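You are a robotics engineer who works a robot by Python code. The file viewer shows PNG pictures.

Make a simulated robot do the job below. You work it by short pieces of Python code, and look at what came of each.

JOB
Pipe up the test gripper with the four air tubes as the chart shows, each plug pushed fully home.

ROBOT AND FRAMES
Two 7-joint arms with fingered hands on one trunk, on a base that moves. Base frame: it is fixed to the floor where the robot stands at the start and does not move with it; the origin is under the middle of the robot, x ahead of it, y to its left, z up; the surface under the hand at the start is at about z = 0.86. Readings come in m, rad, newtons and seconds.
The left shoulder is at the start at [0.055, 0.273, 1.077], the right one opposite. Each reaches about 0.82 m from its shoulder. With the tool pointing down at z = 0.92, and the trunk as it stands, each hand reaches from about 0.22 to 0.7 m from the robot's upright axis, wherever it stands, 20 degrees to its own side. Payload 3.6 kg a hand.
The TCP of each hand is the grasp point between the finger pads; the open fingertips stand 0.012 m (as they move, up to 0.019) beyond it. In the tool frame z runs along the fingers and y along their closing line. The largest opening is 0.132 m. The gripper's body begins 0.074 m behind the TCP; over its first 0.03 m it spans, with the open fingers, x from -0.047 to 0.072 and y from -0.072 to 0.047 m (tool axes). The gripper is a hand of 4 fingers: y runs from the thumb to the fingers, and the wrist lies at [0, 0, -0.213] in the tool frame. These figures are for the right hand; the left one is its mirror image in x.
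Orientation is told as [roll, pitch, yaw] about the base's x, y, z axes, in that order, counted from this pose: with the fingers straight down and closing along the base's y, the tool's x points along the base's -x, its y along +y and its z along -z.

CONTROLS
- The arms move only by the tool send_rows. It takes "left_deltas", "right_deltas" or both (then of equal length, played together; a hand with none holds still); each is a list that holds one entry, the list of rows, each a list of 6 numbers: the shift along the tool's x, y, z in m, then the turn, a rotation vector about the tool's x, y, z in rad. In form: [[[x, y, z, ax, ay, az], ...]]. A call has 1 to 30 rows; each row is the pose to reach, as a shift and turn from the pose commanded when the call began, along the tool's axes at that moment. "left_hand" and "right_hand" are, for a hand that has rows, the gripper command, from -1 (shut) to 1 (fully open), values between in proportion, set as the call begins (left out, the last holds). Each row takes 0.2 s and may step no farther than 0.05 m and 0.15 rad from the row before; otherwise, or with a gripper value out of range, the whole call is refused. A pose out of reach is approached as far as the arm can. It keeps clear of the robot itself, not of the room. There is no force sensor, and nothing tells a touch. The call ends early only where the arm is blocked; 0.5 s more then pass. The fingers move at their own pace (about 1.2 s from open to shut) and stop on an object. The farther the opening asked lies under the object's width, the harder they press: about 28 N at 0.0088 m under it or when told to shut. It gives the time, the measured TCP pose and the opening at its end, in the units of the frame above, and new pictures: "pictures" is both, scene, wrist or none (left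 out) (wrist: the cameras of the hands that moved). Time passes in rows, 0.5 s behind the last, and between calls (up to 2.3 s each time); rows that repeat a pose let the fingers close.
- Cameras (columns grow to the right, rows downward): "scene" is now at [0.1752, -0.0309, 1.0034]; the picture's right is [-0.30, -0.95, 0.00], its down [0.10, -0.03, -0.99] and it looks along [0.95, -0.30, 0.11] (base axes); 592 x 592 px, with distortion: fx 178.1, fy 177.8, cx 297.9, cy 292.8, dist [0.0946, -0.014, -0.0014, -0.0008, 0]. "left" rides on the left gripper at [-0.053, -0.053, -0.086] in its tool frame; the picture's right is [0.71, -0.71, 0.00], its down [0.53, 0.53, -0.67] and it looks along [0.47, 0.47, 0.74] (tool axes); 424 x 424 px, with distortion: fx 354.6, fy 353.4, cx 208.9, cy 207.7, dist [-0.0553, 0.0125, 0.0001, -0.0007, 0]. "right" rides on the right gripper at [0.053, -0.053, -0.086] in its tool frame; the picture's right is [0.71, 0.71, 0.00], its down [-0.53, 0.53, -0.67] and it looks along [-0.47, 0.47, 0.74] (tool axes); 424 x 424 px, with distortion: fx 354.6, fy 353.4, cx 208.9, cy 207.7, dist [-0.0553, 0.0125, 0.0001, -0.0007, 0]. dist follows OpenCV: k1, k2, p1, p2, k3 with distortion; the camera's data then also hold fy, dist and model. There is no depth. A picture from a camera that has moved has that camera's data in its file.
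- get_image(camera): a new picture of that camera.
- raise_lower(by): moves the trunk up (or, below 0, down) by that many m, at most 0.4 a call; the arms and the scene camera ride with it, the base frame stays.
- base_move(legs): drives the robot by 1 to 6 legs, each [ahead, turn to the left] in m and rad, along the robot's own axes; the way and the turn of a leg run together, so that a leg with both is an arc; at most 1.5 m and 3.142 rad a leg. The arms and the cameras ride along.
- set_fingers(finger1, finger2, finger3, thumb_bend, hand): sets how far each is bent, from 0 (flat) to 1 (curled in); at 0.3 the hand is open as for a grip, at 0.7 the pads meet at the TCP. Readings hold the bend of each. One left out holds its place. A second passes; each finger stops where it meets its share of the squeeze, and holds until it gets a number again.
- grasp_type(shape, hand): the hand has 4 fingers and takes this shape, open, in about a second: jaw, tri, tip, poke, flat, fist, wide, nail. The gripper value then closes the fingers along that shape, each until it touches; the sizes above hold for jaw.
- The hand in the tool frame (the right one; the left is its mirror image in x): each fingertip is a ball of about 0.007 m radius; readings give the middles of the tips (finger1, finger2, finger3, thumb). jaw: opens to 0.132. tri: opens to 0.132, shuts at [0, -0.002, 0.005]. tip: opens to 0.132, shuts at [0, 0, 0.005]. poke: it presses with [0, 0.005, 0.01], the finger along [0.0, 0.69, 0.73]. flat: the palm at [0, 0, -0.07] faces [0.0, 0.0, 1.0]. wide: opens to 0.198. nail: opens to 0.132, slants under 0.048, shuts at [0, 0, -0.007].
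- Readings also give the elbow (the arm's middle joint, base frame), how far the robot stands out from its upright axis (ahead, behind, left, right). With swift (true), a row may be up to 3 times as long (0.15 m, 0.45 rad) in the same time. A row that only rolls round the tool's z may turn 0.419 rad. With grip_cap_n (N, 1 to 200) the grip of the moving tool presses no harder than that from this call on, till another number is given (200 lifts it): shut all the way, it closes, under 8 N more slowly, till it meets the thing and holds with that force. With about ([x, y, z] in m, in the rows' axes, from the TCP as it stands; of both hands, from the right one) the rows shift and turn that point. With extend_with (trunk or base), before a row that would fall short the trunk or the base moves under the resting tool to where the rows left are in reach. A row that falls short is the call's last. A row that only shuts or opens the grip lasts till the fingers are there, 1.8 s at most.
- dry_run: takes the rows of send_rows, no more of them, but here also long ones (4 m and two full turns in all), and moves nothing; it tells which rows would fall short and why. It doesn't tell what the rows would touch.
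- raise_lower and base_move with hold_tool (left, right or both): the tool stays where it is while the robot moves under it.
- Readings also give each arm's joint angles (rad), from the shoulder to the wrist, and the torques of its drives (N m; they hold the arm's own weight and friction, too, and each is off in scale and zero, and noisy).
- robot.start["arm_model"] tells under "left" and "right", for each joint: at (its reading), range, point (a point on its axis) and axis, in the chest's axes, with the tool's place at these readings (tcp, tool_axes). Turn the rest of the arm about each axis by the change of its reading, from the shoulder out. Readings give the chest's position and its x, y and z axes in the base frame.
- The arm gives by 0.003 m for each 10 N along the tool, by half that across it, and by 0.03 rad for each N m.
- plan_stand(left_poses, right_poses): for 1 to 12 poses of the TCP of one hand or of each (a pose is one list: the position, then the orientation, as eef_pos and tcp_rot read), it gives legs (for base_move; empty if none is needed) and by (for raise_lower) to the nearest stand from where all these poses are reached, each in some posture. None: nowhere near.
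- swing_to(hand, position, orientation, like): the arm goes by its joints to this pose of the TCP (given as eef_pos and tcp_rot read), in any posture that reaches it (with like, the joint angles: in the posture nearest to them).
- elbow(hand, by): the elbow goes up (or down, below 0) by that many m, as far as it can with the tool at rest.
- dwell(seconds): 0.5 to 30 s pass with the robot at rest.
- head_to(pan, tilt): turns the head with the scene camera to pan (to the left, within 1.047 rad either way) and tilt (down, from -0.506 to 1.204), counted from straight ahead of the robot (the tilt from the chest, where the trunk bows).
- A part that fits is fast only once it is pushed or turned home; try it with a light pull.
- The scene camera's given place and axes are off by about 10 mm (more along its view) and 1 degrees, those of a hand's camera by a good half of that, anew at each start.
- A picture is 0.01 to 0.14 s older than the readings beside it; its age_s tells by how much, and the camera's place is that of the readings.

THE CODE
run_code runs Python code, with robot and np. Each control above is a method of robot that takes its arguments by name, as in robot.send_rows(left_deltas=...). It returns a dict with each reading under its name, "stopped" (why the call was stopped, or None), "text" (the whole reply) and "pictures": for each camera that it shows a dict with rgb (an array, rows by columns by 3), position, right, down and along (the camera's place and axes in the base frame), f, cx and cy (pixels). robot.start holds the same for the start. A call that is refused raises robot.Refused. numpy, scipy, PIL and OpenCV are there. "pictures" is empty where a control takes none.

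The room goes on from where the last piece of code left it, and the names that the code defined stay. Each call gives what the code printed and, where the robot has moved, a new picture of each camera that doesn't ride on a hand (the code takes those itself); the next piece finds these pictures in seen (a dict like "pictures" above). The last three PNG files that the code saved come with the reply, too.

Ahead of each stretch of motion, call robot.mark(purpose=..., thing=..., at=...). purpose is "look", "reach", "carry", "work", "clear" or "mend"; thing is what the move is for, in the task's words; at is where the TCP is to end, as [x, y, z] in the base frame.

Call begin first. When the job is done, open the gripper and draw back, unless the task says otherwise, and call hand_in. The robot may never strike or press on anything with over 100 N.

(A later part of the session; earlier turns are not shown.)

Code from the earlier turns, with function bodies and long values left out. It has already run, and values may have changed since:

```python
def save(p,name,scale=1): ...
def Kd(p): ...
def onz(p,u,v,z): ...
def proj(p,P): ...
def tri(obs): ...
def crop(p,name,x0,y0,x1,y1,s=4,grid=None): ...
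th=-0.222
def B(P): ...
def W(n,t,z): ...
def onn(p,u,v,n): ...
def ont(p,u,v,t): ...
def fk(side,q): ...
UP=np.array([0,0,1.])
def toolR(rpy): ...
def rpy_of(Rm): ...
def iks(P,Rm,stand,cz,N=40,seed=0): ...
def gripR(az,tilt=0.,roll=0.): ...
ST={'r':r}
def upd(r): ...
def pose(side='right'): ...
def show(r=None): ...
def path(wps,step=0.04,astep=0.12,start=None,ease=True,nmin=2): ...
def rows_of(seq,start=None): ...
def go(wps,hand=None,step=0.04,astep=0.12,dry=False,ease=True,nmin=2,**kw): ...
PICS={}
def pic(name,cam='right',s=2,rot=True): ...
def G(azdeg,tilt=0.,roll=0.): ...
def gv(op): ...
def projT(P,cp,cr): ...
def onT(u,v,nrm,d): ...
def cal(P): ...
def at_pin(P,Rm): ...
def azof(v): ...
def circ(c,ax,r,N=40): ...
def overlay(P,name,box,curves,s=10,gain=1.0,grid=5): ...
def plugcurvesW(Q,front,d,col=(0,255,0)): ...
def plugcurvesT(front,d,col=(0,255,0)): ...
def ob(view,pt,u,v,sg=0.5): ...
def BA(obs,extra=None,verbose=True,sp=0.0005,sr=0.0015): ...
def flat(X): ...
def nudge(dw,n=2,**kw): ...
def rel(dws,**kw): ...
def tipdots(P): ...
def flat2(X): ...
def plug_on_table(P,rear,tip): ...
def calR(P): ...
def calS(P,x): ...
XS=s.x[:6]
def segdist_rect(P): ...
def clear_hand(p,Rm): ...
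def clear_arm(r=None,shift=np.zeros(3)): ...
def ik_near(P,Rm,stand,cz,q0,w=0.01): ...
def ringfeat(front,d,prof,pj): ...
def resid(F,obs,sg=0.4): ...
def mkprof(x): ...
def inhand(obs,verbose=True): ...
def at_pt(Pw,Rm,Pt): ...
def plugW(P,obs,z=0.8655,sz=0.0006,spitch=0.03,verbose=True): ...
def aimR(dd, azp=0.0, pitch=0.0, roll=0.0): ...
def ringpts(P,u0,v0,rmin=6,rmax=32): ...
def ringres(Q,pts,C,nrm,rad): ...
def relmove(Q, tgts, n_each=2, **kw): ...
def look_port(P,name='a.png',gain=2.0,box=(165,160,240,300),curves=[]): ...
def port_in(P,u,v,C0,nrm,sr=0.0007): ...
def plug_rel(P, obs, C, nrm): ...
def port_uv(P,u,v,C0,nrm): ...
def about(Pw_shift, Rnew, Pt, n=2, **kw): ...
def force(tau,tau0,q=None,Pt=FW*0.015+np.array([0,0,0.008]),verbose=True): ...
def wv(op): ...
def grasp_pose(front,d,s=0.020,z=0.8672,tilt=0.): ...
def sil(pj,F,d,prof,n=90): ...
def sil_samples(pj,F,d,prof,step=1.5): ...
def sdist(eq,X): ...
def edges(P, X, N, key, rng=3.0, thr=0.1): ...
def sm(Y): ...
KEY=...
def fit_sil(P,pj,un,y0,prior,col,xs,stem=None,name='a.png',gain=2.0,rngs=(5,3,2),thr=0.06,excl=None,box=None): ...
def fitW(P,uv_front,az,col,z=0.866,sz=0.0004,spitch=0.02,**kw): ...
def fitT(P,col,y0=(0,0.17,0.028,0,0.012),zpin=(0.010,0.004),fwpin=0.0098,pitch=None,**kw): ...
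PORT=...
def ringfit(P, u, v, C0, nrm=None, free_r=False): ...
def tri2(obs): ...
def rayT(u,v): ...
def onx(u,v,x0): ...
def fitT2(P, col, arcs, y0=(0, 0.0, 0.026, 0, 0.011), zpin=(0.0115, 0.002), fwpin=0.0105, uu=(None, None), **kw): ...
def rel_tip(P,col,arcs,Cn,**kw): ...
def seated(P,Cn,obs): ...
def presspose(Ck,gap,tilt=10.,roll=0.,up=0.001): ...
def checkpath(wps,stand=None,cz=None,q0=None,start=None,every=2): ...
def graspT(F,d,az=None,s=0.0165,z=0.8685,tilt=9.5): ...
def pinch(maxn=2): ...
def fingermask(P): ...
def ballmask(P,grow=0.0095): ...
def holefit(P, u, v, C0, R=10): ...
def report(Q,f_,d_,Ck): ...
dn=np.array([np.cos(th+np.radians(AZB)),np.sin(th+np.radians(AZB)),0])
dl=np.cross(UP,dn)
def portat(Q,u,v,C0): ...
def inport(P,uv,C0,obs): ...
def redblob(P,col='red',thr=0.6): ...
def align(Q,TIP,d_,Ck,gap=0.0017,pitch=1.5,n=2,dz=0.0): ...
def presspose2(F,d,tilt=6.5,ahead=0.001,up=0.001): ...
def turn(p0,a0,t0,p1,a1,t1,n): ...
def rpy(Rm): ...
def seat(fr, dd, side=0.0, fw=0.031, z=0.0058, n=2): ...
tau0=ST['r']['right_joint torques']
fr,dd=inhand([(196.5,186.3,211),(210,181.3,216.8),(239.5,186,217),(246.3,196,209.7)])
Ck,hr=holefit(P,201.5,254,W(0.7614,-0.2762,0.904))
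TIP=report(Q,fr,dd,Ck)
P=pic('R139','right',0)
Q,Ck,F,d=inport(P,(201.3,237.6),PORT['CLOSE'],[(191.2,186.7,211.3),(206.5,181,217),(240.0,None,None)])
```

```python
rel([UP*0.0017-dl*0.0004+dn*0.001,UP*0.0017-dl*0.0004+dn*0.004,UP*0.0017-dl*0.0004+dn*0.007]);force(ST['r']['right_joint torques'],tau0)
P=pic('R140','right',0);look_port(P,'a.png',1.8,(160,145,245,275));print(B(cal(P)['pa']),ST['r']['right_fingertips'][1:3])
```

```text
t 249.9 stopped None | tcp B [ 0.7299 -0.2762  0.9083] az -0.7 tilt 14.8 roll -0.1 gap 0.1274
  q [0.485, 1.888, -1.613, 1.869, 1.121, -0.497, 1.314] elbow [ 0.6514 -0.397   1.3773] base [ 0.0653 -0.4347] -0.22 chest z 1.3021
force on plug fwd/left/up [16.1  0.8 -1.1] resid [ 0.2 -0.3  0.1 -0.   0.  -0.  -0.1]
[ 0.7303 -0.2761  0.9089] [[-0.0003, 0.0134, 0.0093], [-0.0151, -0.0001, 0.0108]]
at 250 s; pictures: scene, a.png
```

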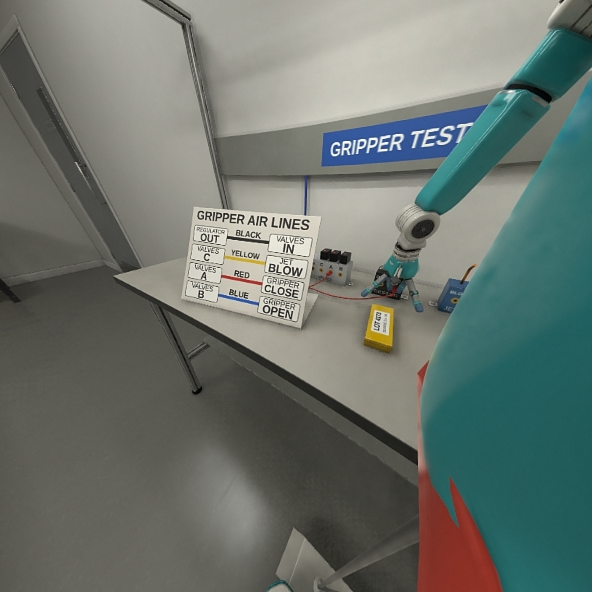

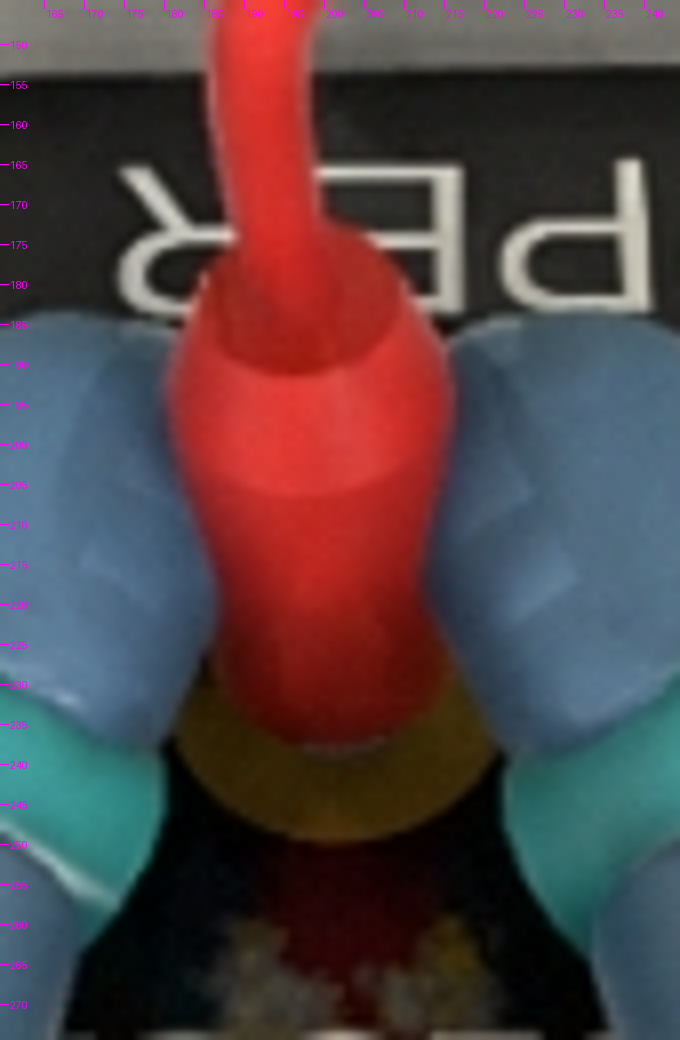

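```python
Q,Ck,F,d=inport(P,(201.7,231.2),PORT['CLOSE'],[(191.6,186,210.3),(206.6,180.2,216.5),(238.0,None,None)])
e=(F-d*0.015)-Ck;c=-dl*(e@dl)-UP*e[2];print('centring',B(c)*1e3)
rel([c+dn*0.002,c+dn*0.005,c+dn*0.008]);force(ST['r']['right_joint torques'],tau0)
P=pic('R141','right',0);look_port(P,'a.png',1.8,(160,145,245,275));print(B(cal(P)['pa']),ST['r']['right_fingertips'][1:3])
```

```text
gap mm 5.4 +- 0.7 off left/up mm [-0.19  0.18] yaw(left) -0.4 pitch(up) 1.8 chi2 11.7
port [ 0.7614 -0.277   0.904 ] front in hand fw/side/z [ 0.0237 -0.0008  0.0113] tcp to face 0.0311
centring [-0.0007  0.0561  0.4548]
t 250.8 stopped None | tcp B [ 0.7368 -0.2755  0.9091] az -0.6 tilt 14.5 roll -0.1 gap 0.1274
  q [0.485, 1.888, -1.614, 1.843, 1.168, -0.483, 1.26] elbow [ 0.6514 -0.397   1.3773] base [ 0.0653 -0.4347] -0.22 chest z 1.302
force on plug fwd/left/up [20.1  0.   1.9] resid [-0.1  0.1  0.  -0.1  0.   0.  -0.1]
[ 0.7367 -0.2753  0.9101] [[-0.0003, 0.0134, 0.0093], [-0.0151, -0.0001, 0.0108]]
at 251 s; pictures: scene, a.png
```

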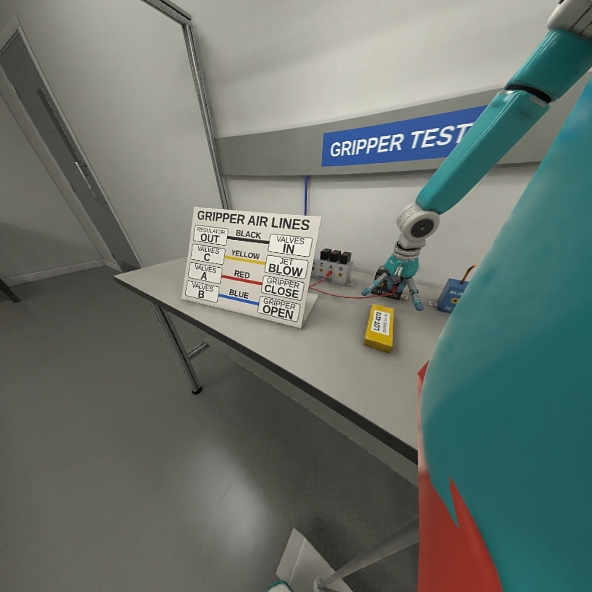

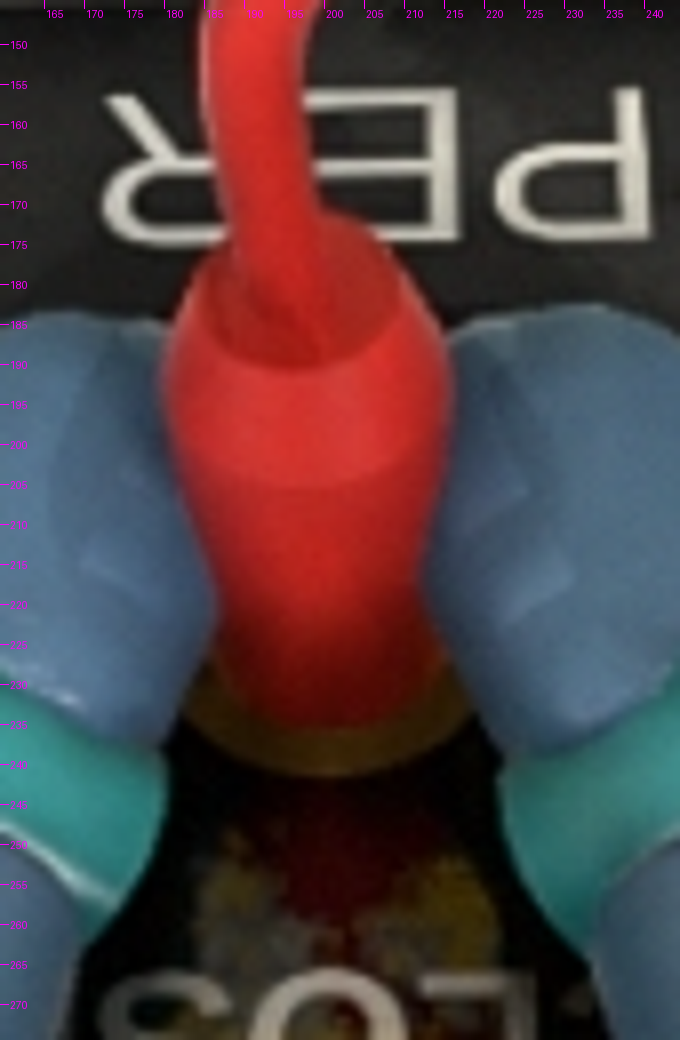

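```python
robot.mark(purpose='work',thing='light pull on the red plug in gripper CLOSE',at=[float(x) for x in pose()[0]-dn*0.005])
rel([dn*x for x in (0.002,-0.006,-0.013,-0.019)]);force(ST['r']['right_joint torques'],tau0)
P=pic('R142','right',0);look_port(P,'a.png',1.8,(160,145,245,275));print(B(cal(P)['pa']))
for k in ['S3','S4','S10','S21','S22']:
    s_=PICS[k].get('stand');print(k,None if s_ is None else (B([s_[0],s_[1],0])[:2],np.degrees(s_[2]-th)))
save(PICS['S3'],'b.png',2);save(PICS['S4'],'c.png',2)
```

```text
t 252.2 stopped None | tcp B [ 0.7317 -0.2762  0.9102] az -0.4 tilt 16.0 roll -0.2 gap 0.1274
  q [0.48, 1.895, -1.604, 1.892, 1.061, -0.52, 1.372] elbow [ 0.65   -0.3977  1.3774] base [ 0.0653 -0.4347] -0.22 chest z 1.3006
force on plug fwd/left/up [-4.  -0.7  2. ] resid [ 0.5 -0.8  0.1  0.1 -0.1 -0.1 -0. ]
[ 0.7323 -0.2756  0.9108]
S3 (array([ 0.0644, -0.8406]), np.float64(89.55330337894766))
S4 (array([ 0.0644, -0.8406]), np.float64(89.55330337894766))
S10 (array([ 0.0644, -0.8406]), np.float64(89.55330337894766))
S21 (array([ 0.0644, -0.8406]), np.float64(89.55330337894766))
S22 (array([ 0.0644, -0.8406]), np.float64(89.55330337894766))
at 252 s; pictures: scene, a.png, b.png, c.png
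```

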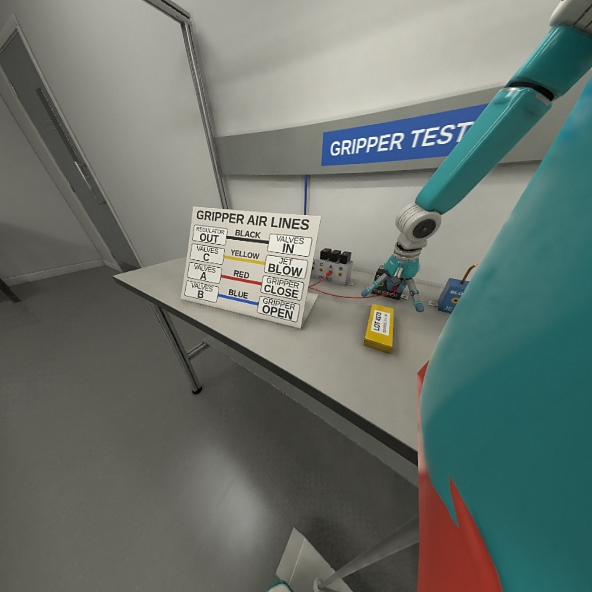

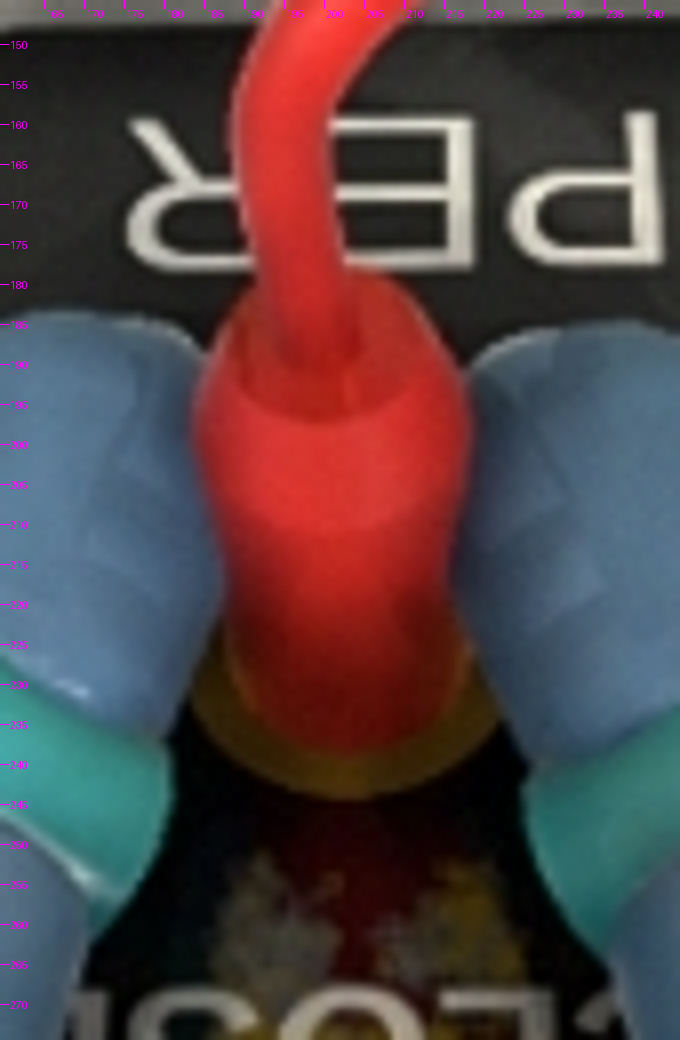

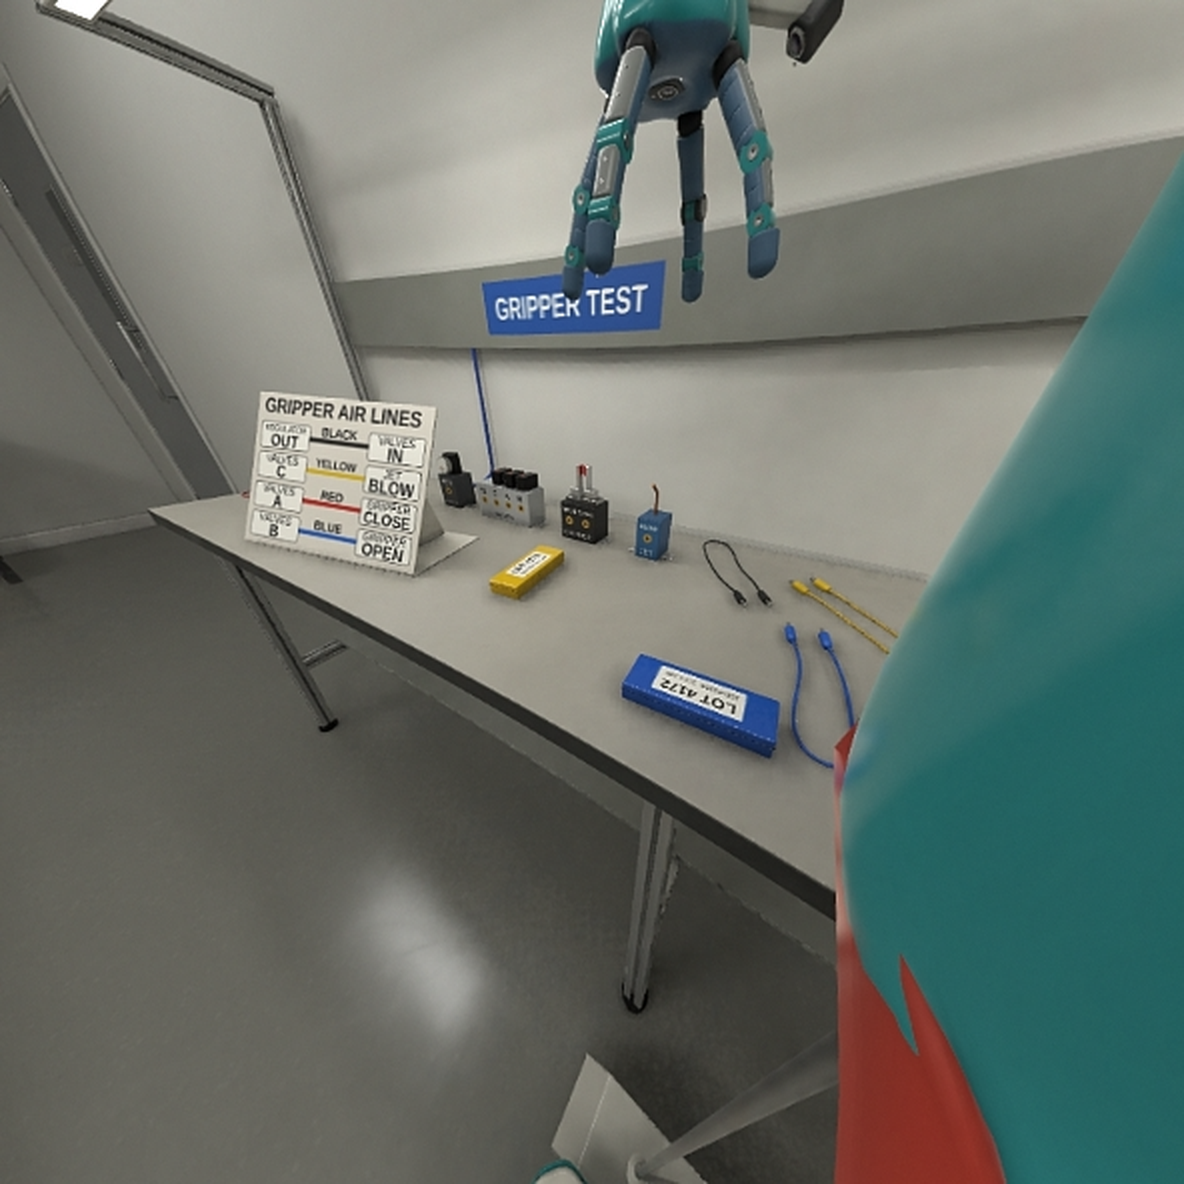

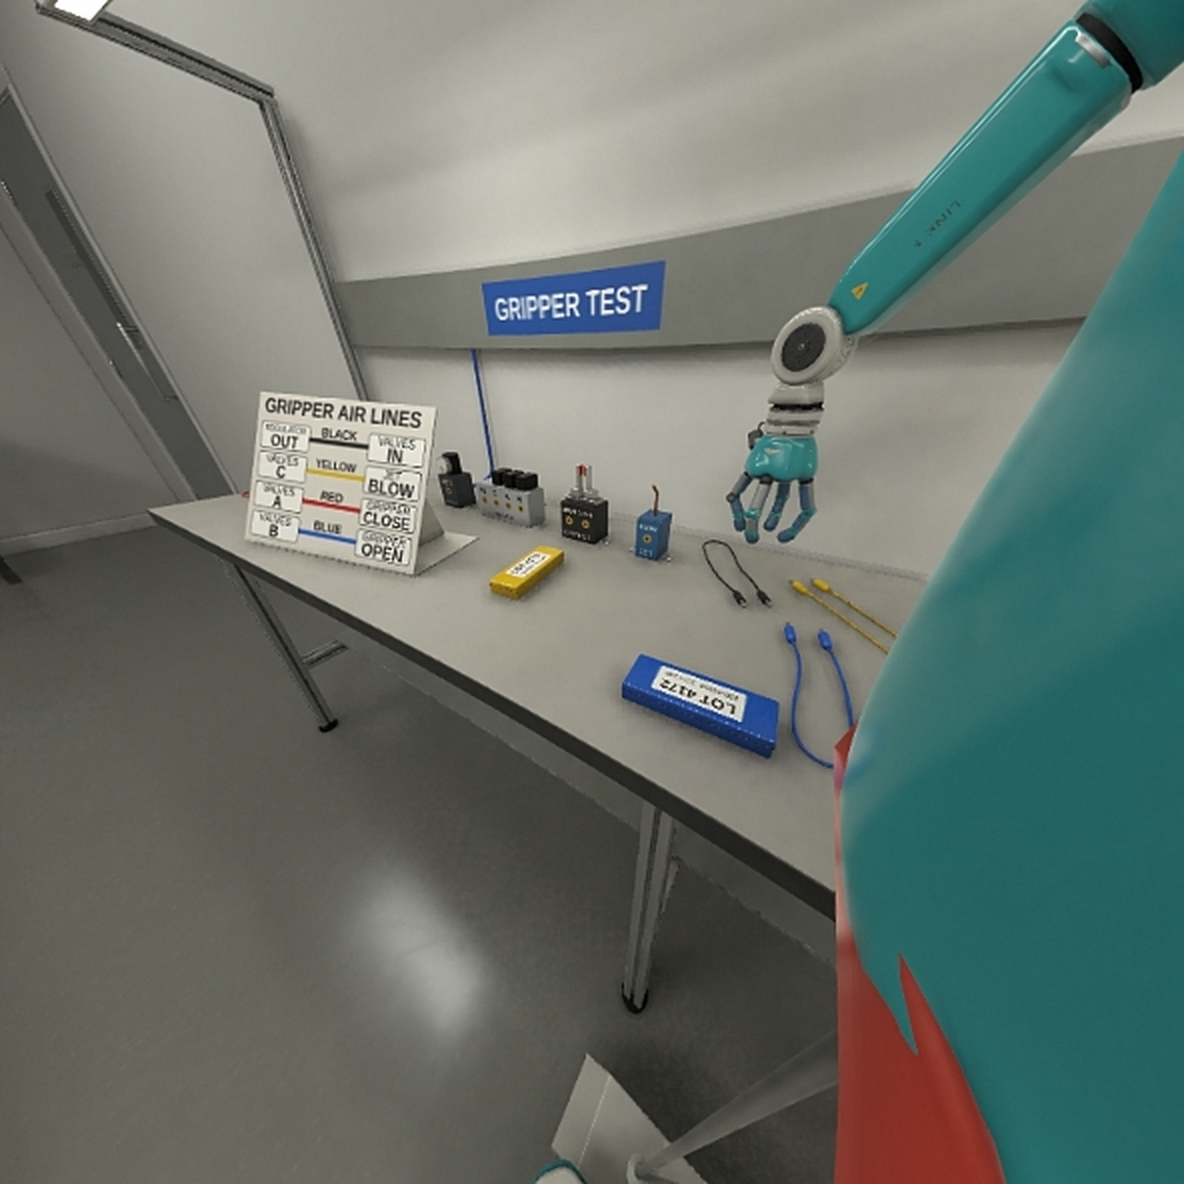

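```python
robot.mark(purpose='clear',thing='red plug in gripper CLOSE',at=[float(x) for x in W(0.66,-0.276,0.96)])
r=upd(robot.set_fingers(finger2=0.6,finger3=0.6,hand='right'));show();print(r['right_fingertips'][1:3])
p,Rm=pose()
wps=[(p-dn*0.010+UP*0.012,G(0,14)),(W(0.70,-0.276,0.945),G(4,9)),(W(0.635,-0.272,0.962),G(16,8))]
checkpath(wps)
go(wps,step=0.025)
P=pic('R143','right',2)
robot.mark(purpose='reach',thing='first plug of the blue tube',at=[float(x) for x in W(0.628,-0.712,0.87)])
r=upd(robot.base_move(legs=[[-0.44,0.0]]));show()
P=pic('R144','right',2);print(P['tips'])
```

```text
t 253.5 stopped None | tcp B [ 0.7278 -0.2778  0.9107] az -0.5 tilt 15.6 roll -0.3 gap 0.1274
  q [0.478, 1.895, -1.602, 1.899, 1.059, -0.522, 1.377] elbow [ 0.65   -0.3977  1.3774] base [ 0.0653 -0.4347] -0.22 chest z 1.301
[[0.0004, 0.0258, 0.0058], [-0.0314, -0.0001, 0.0099]]
[ 0.72  -0.278  0.92 ] az 0 wrist 0.167 forearm 0.18 err 0.0001 q [ 0.48  1.93 -1.6   1.94  1.09 -0.52  1.35] elbow [ 0.65 -0.4   1.39]
[ 0.687 -0.275  0.951] az 7 f1 0.149 forearm 0.182 err 0.0001 q [ 0.51  2.04 -1.57  2.05  1.3  -0.5   1.05] elbow [ 0.64 -0.42  1.42]
[ 0.645 -0.272  0.962] az 14 f1 0.137 forearm 0.181 err 0.0002 q [ 0.52  2.07 -1.55  2.2   1.15 -0.55  1.11] elbow [ 0.64 -0.42  1.42]
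[ 0.635 -0.272  0.962] az 16 f1 0.137 forearm 0.181 err 0.0001 q [ 0.52  2.07 -1.55  2.23  1.11 -0.56  1.14] elbow [ 0.64 -0.42  1.42]
t 255.3 stopped None | tcp B [ 0.6371 -0.2696  0.9624] az 15.5 tilt 8.4 roll -0.1 gap 0.1274
  q [0.513, 2.068, -1.525, 2.229, 1.121, -0.571, 1.14] elbow [ 0.6348 -0.4247  1.4276] base [ 0.0653 -0.4347] -0.22 chest z 1.301
t 258.6 stopped None | tcp B [ 0.6354 -0.7109  0.9627] az 15.7 tilt 8.2 roll 0.2 gap 0.1274
  q [0.511, 2.072, -1.527, 2.225, 1.127, -0.557, 1.122] elbow [ 0.6302 -0.8611  1.4259] base [ 0.0608 -0.8747] -0.5 chest z 1.3011
[[ 0.1003  0.     -0.0137]
 [ 0.0004  0.023   0.0043]
 [-0.0228  0.      0.0051]
 [-0.0003 -0.1015 -0.0149]]
at 259 s; pictures: scene, R143.png, R144.png
```

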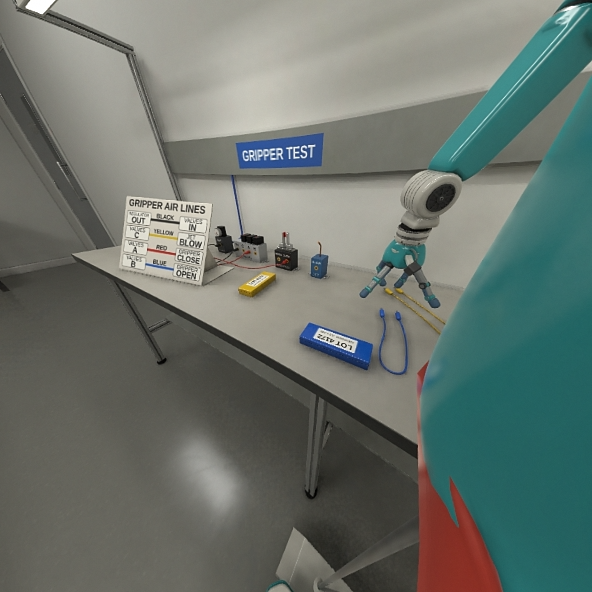

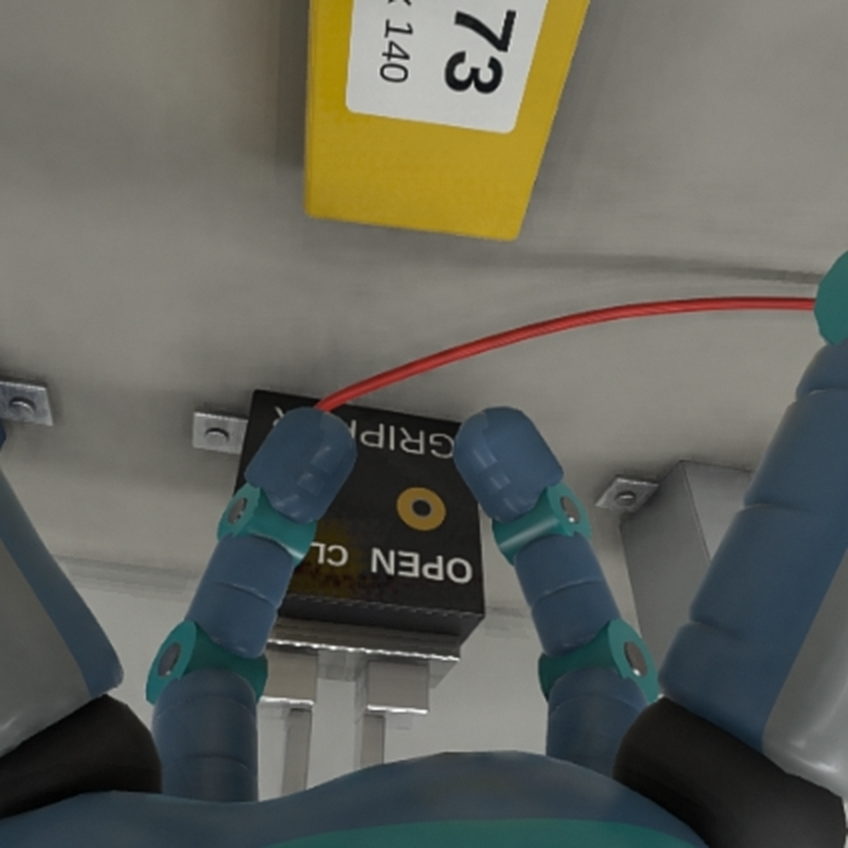

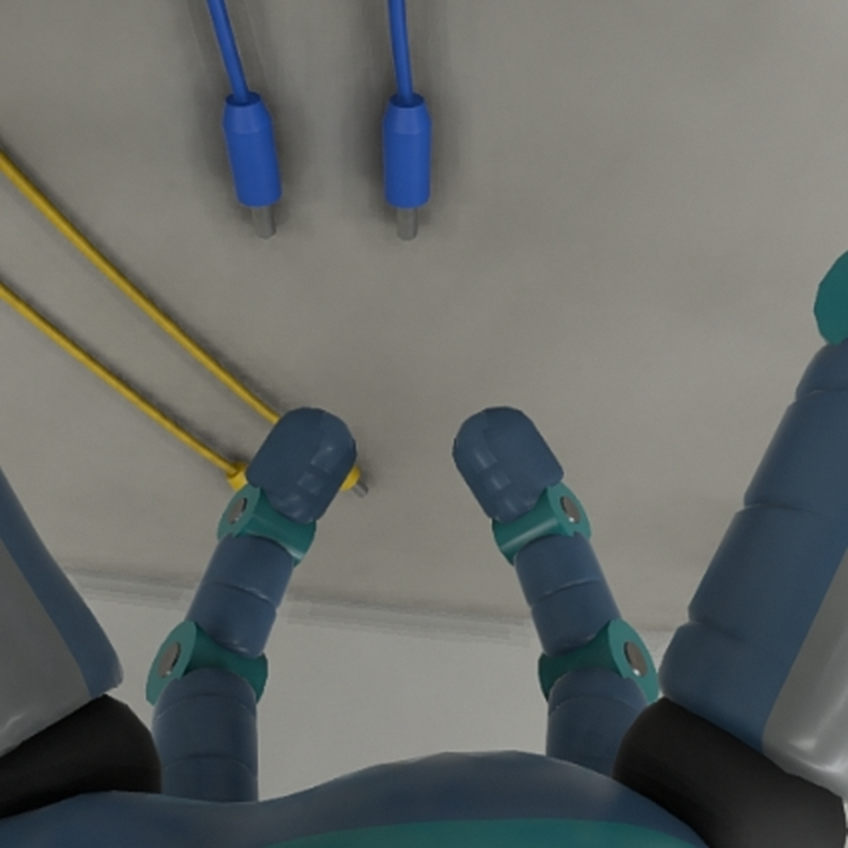

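```python
Q=cal(P)
F,d=fitW(P,(203.5,100),16,'blue',gain=1.3,sz=0.0005,name='a.png')
Fo,do=fitW(P,(130,100),16,'blue',gain=1.3,sz=0.0005,name='b.png')
print('other tube',[B(onz(Q,u/2,v/2,0.8625))[:2].round(3).tolist() for u,v in [(238,85),(225,40),(213,2)]])
QS=calS(pic('s7','scene',0),XS);crop(PICS['s7'],'b.png',365,295,425,385,10,10)
tg=graspT(F,d,z=0.8672,s=0.0175,tilt=8)
print([B(tg[0]+tg[1]@np.array(t)) for t in P['tips'][[0,3]]])
checkpath([tg])
```

```text
numpy/_core/fromnumeric.py:3860: RuntimeWarning: Mean of empty slice.
  return _methods._mean(a, axis=axis, dtype=dtype,
numpy/_core/_methods.py:144: RuntimeWarning: invalid value encountered in scalar divide
  ret = ret.dtype.type(ret / rcount)
code96:48: RuntimeWarning: Mean of empty slice.
  print('edge pts',len(E),'rms px',round(float(np.sqrt(np.mean(res**2))),2),'mean',round(float(res.mean()),2),'sd',sd.round(4))
edge pts 0 rms px nan mean nan sd [0.     0.     0.0006 0.     0.02  ]
front [ 0.6604 -0.7028  0.866 ] az 16.0 pitch 0.0
edge pts 0 rms px nan mean nan sd [0.     0.     0.0006 0.     0.02  ]
front [ 0.6713 -0.7428  0.866 ] az 16.0 pitch 0.0
other tube [[0.641, -0.752], [0.631, -0.756], [0.623, -0.76]]
[array([ 0.5416, -0.6631,  0.8742]), array([ 0.5802, -0.8007,  0.8753])]
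[ 0.635 -0.711  0.953] az 16 f1 0.571 forearm 0.615 err 0.0001 q [ 0.5   2.03 -1.54  2.2   1.09 -0.56  1.16] elbow [ 0.64 -0.86  1.42]
[ 0.633 -0.711  0.913] az 16 f1 0.569 forearm 0.611 err 0.0002 q [ 0.47  1.91 -1.56  2.13  0.94 -0.54  1.29] elbow [ 0.65 -0.84  1.38]
[ 0.631 -0.711  0.878] az 16 f1 0.567 forearm 0.608 err 0.0001 q [ 0.43  1.8  -1.57  2.06  0.84 -0.53  1.38] elbow [ 0.65 -0.83  1.35]
[ 0.631 -0.711  0.871] az 16 f1 0.567 forearm 0.607 err 0.0 q [ 0.43  1.78 -1.57  2.04  0.82 -0.53  1.4 ] elbow [ 0.65 -0.83  1.35]
at 259 s; pictures: a.png, b.png
```

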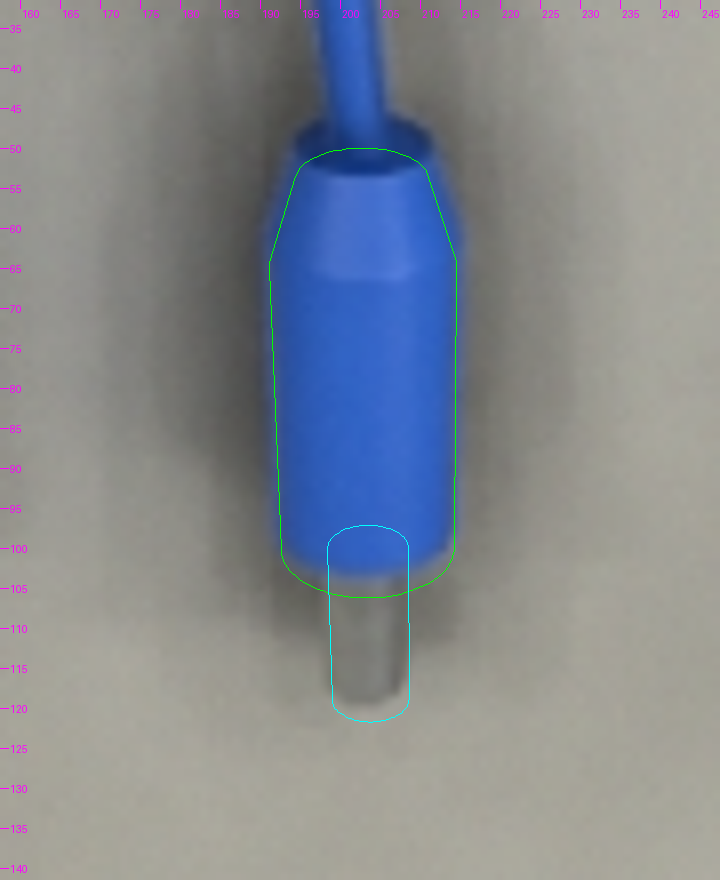

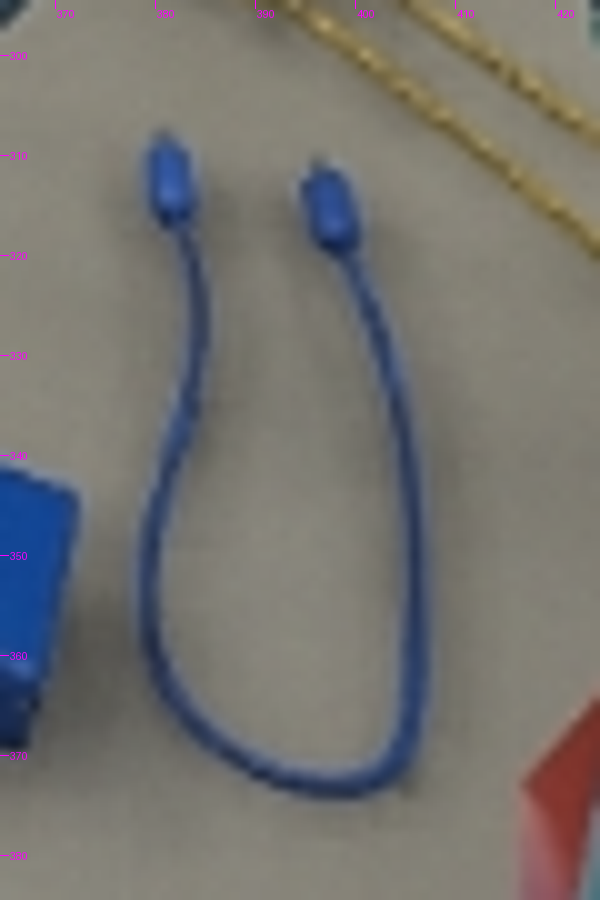

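```python
print(KEY)
show()
```

```text
{'black': <function <lambda> at 0x7fc09fd9e5c0>, 'blue': <function <lambda> at 0x7fc09fd9e660>, 'red': <function <lambda> at 0x7fc09fd9e480>, 'yellow': <function <lambda> at 0x7fc09fd9dee0>}
t 258.6 stopped None | tcp B [ 0.6354 -0.7109  0.9627] az 15.7 tilt 8.2 roll 0.2 gap 0.1274
  q [0.511, 2.072, -1.527, 2.225, 1.127, -0.557, 1.122] elbow [ 0.6302 -0.8611  1.4259] base [ 0.0608 -0.8747] -0.5 chest z 1.3011
at 259 s; pictures: none, as the robot has not moved
```

```python
P=PICS['R144']
from PIL import Image
Image.fromarray(np.asarray(P['rgb'])).resize((848,848),Image.LANCZOS).save('a.png')
```

```text
at 259 s; pictures: a.png
```

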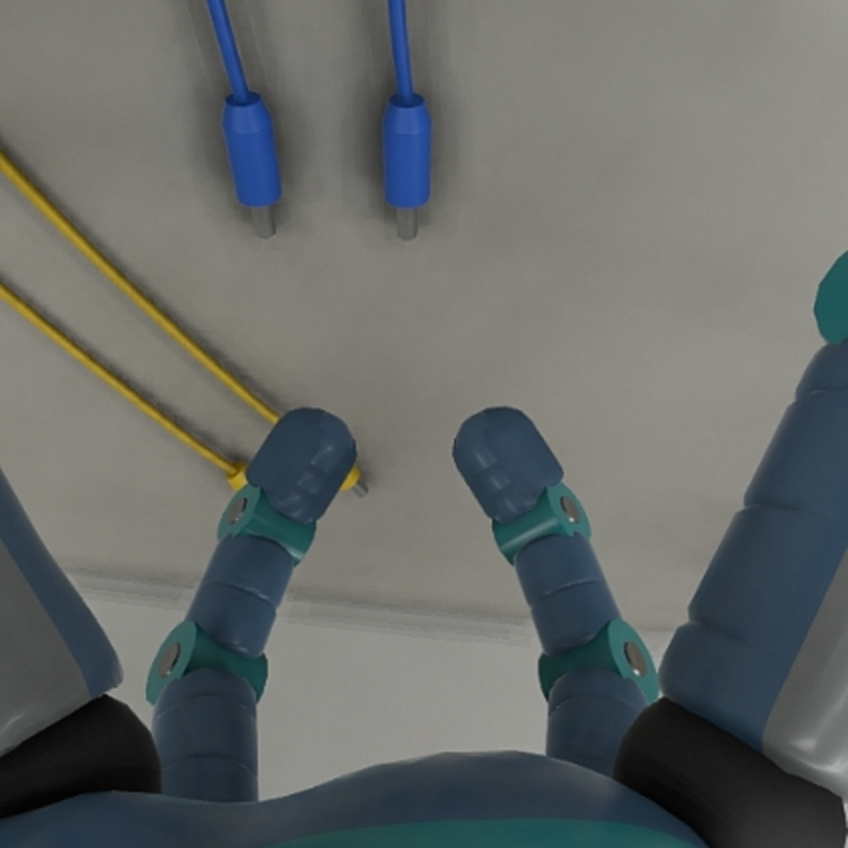

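```python
from scipy.ndimage import binary_opening
_fm0=fingermask
def fingermask(P): return binary_opening(_fm0(P),iterations=2)
P=PICS['R144']
F2b,d2b=fitW(P,(130,98),22,'blue',name='b.png',gain=1.3)
F,d=fitW(P,(203.5,97),16,'blue',gain=1.3)
```

```text
edge pts 81 rms px 0.22 mean 0.18 sd [0.0004 0.0002 0.0006 0.011  0.0213]
front [ 0.6689 -0.7434  0.8663] az 14.9 pitch 0.3
edge pts 79 rms px 0.26 mean 0.23 sd [0.0005 0.0002 0.0008 0.0101 0.0231]
front [ 0.6585 -0.7036  0.8664] az 15.2 pitch 0.4
at 259 s; pictures: b.png, a.png
```

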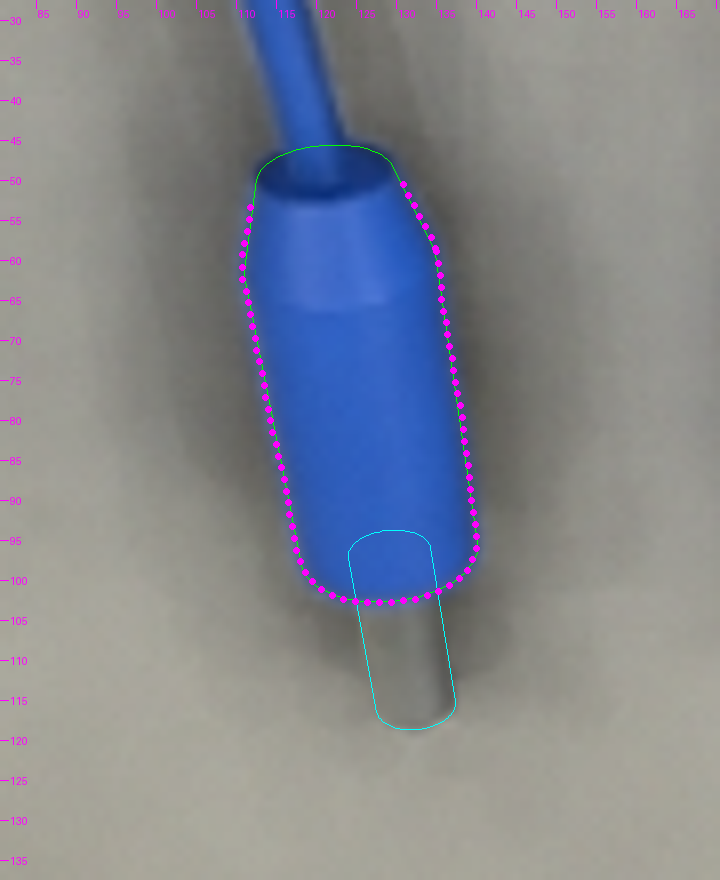

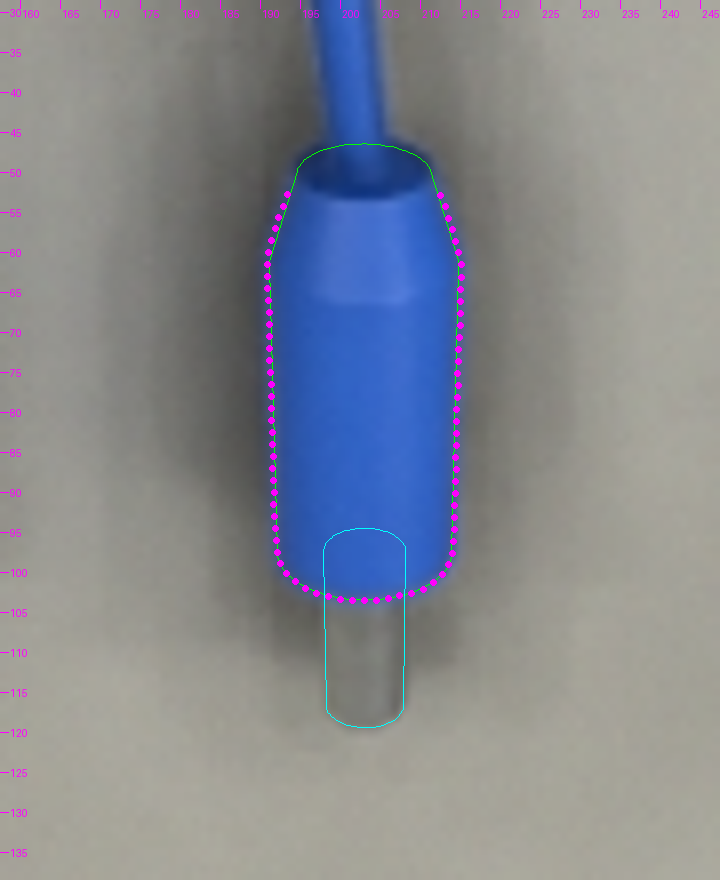

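```python
tg=graspT(F,d,z=0.8672,s=0.0175,tilt=8);print(B(tg[0]))
robot.mark(purpose='reach',thing='blue tube, first plug',at=[float(x) for x in tg[0]])
go([(tg[0]+UP*0.007,tg[1])],step=0.035)
P=pic('R145')
fr,dd=fitT(P,'blue',y0=(0,0.14,0.031,0,0.013),zpin=(0.013,0.01),pitch=(8,1),fwpin=0.013,gain=1.3,excl=ballmask(P,0.0075))
```

```text
[ 0.6285 -0.7117  0.8705]
t 260.6 stopped None | tcp B [ 0.6281 -0.7134  0.877 ] az 15.3 tilt 8.1 roll 0.1 gap 0.1274
  q [0.428, 1.806, -1.573, 2.073, 0.806, -0.536, 1.426] elbow [ 0.6513 -0.8282  1.3529] base [ 0.0608 -0.8747] -0.5 chest z 1.3011
edge pts 90 rms px 0.13 mean 0.01 sd [0.0066 0.0155 0.0007 0.0001 0.0007]
yaw -0.1 level at tilt 8.1 front fw/side/z [ 0.0275 -0.0002  0.0142] axis at pinch side/z -0.0002 0.0121
at 261 s; pictures: scene, R145.png, a.png
```

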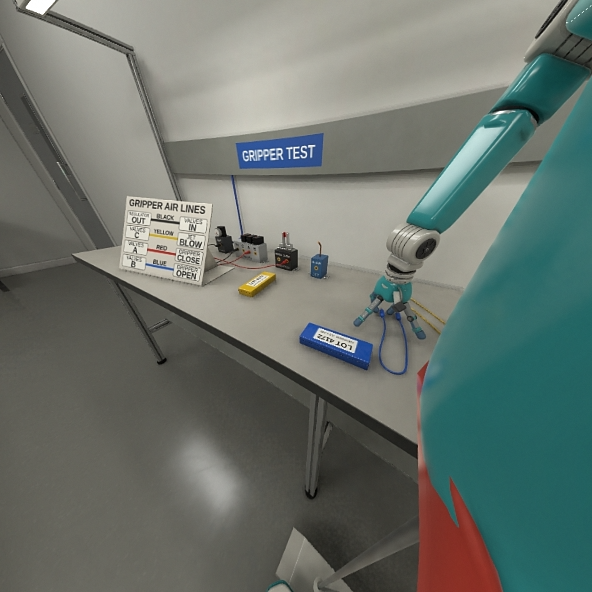

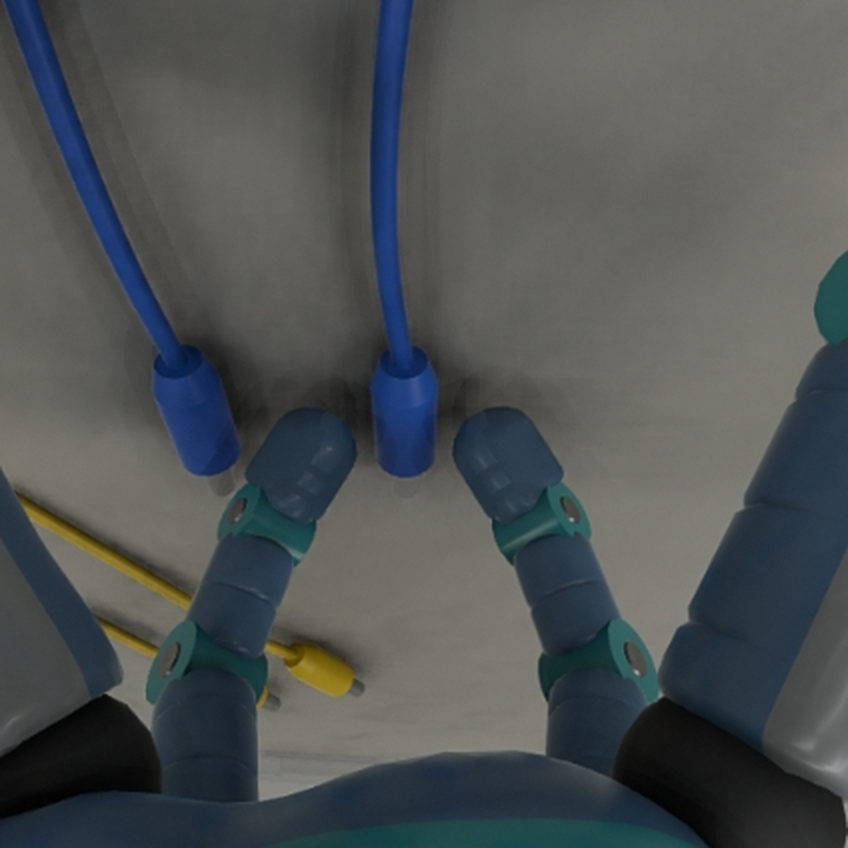

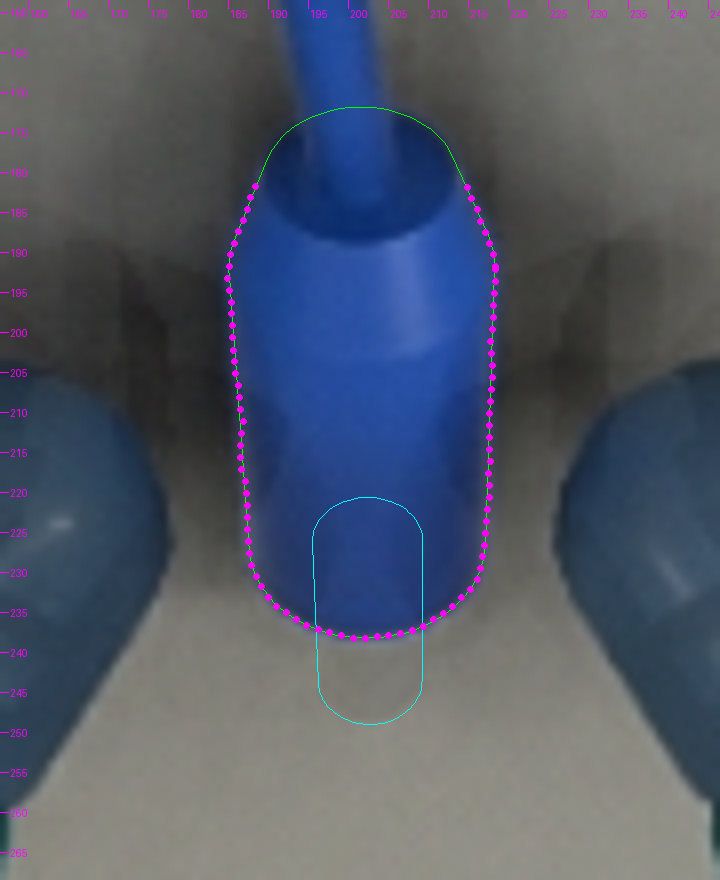

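```python
r=seat(fr,dd,side=0.0003,fw=0.031,z=0.0058)
cmd=pose()
pinch()
P=pic('R146');show()
look_port(P,gain=1.5)
```

```text
shift [-2.3678 -1.1186 -6.7768]
t 261.2 stopped None | tcp B [ 0.627  -0.7119  0.8703] az 15.3 tilt 8.1 roll 0.1 gap 0.1274
  q [0.421, 1.785, -1.571, 2.061, 0.787, -0.539, 1.445] elbow [ 0.654  -0.828   1.3479] base [ 0.0608 -0.8747] -0.5 chest z 1.3011
rho [0.0163 0.014 ] z [0.0091 0.0094] tcp z 0.8749
t 262.3 stopped None | tcp B [ 0.6284 -0.7121  0.8749] az 15.2 tilt 8.5 roll 0.1 gap 0.1274
  q [0.422, 1.796, -1.567, 2.072, 0.785, -0.543, 1.447] elbow [ 0.6493 -0.8242  1.3509] base [ 0.0608 -0.8747] -0.5 chest z 1.3019
at 262 s; pictures: scene, R146.png, a.png
```

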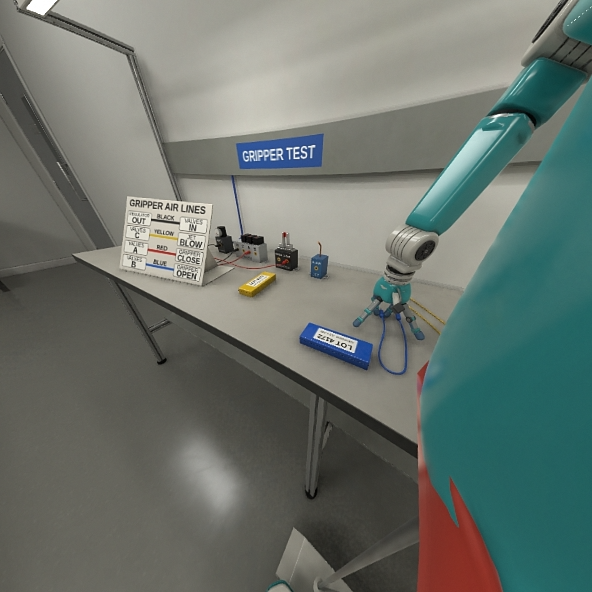

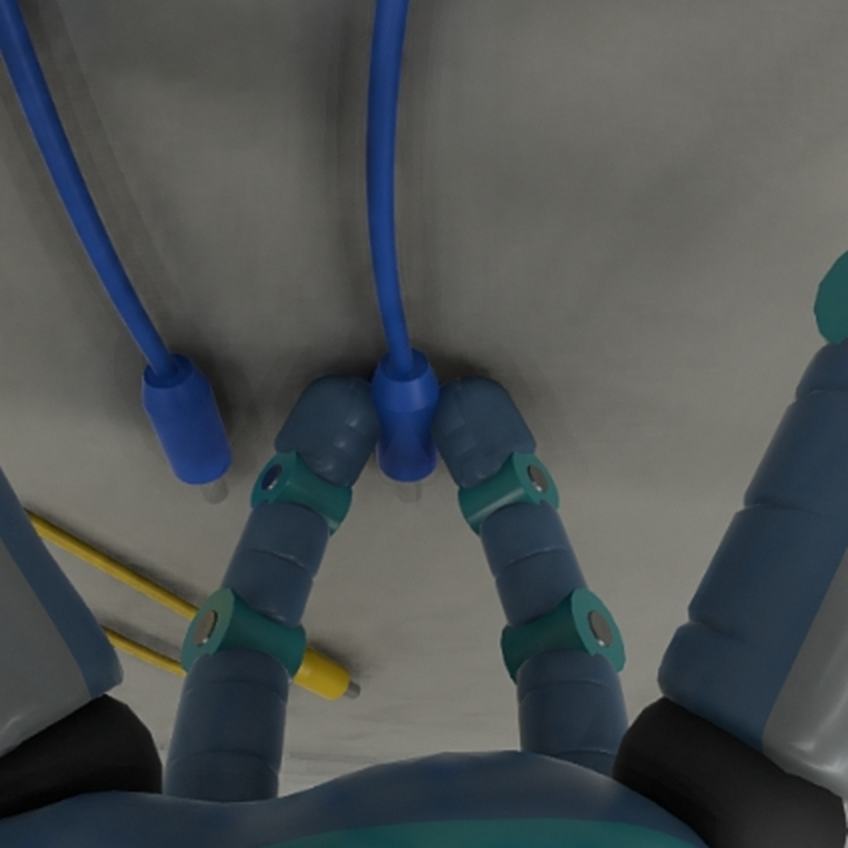

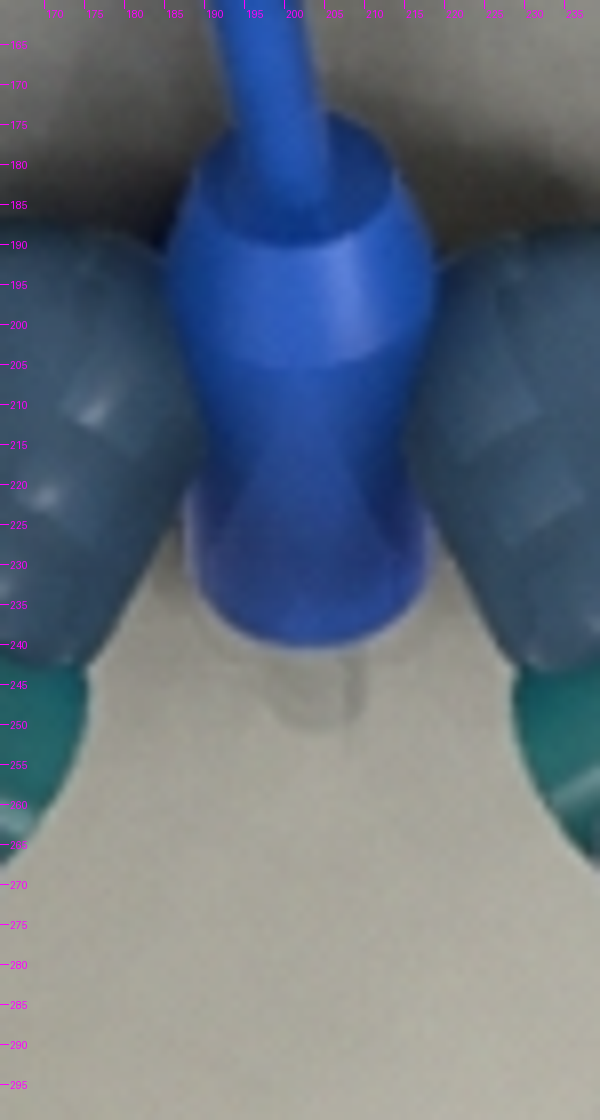

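```python
robot.mark(purpose='carry',thing='blue tube, first plug to valves B',at=[float(x) for x in W(0.716,-0.0885,0.915)])
wps=[(cmd[0]+UP*0.03,cmd[1]),(W(0.665,-0.69,0.93),G(6,4)),(W(0.69,-0.65,0.937),G(0.7,2))]
seq=path(wps,0.03,0.12,start=cmd)
r=upd(robot.send_rows(right_deltas=[rows_of(seq,cmd)]));show()
P=pic('R147');look_port(P,gain=1.5)
T=np.array(r['right_fingertips']);print(np.hypot(T[1:3,0],T[1:3,1]))
```

```text
t 264.1 stopped None | tcp B [ 0.6892 -0.6501  0.9393] az 0.8 tilt 1.8 roll -0.2 gap 0.1274
  q [0.569, 1.878, -1.466, 1.803, 1.721, -0.653, 0.784] elbow [ 0.6498 -0.8289  1.3795] base [ 0.0608 -0.8747] -0.5 chest z 1.3018
[0.0145 0.0142]
at 264 s; pictures: scene, R147.png, a.png
```

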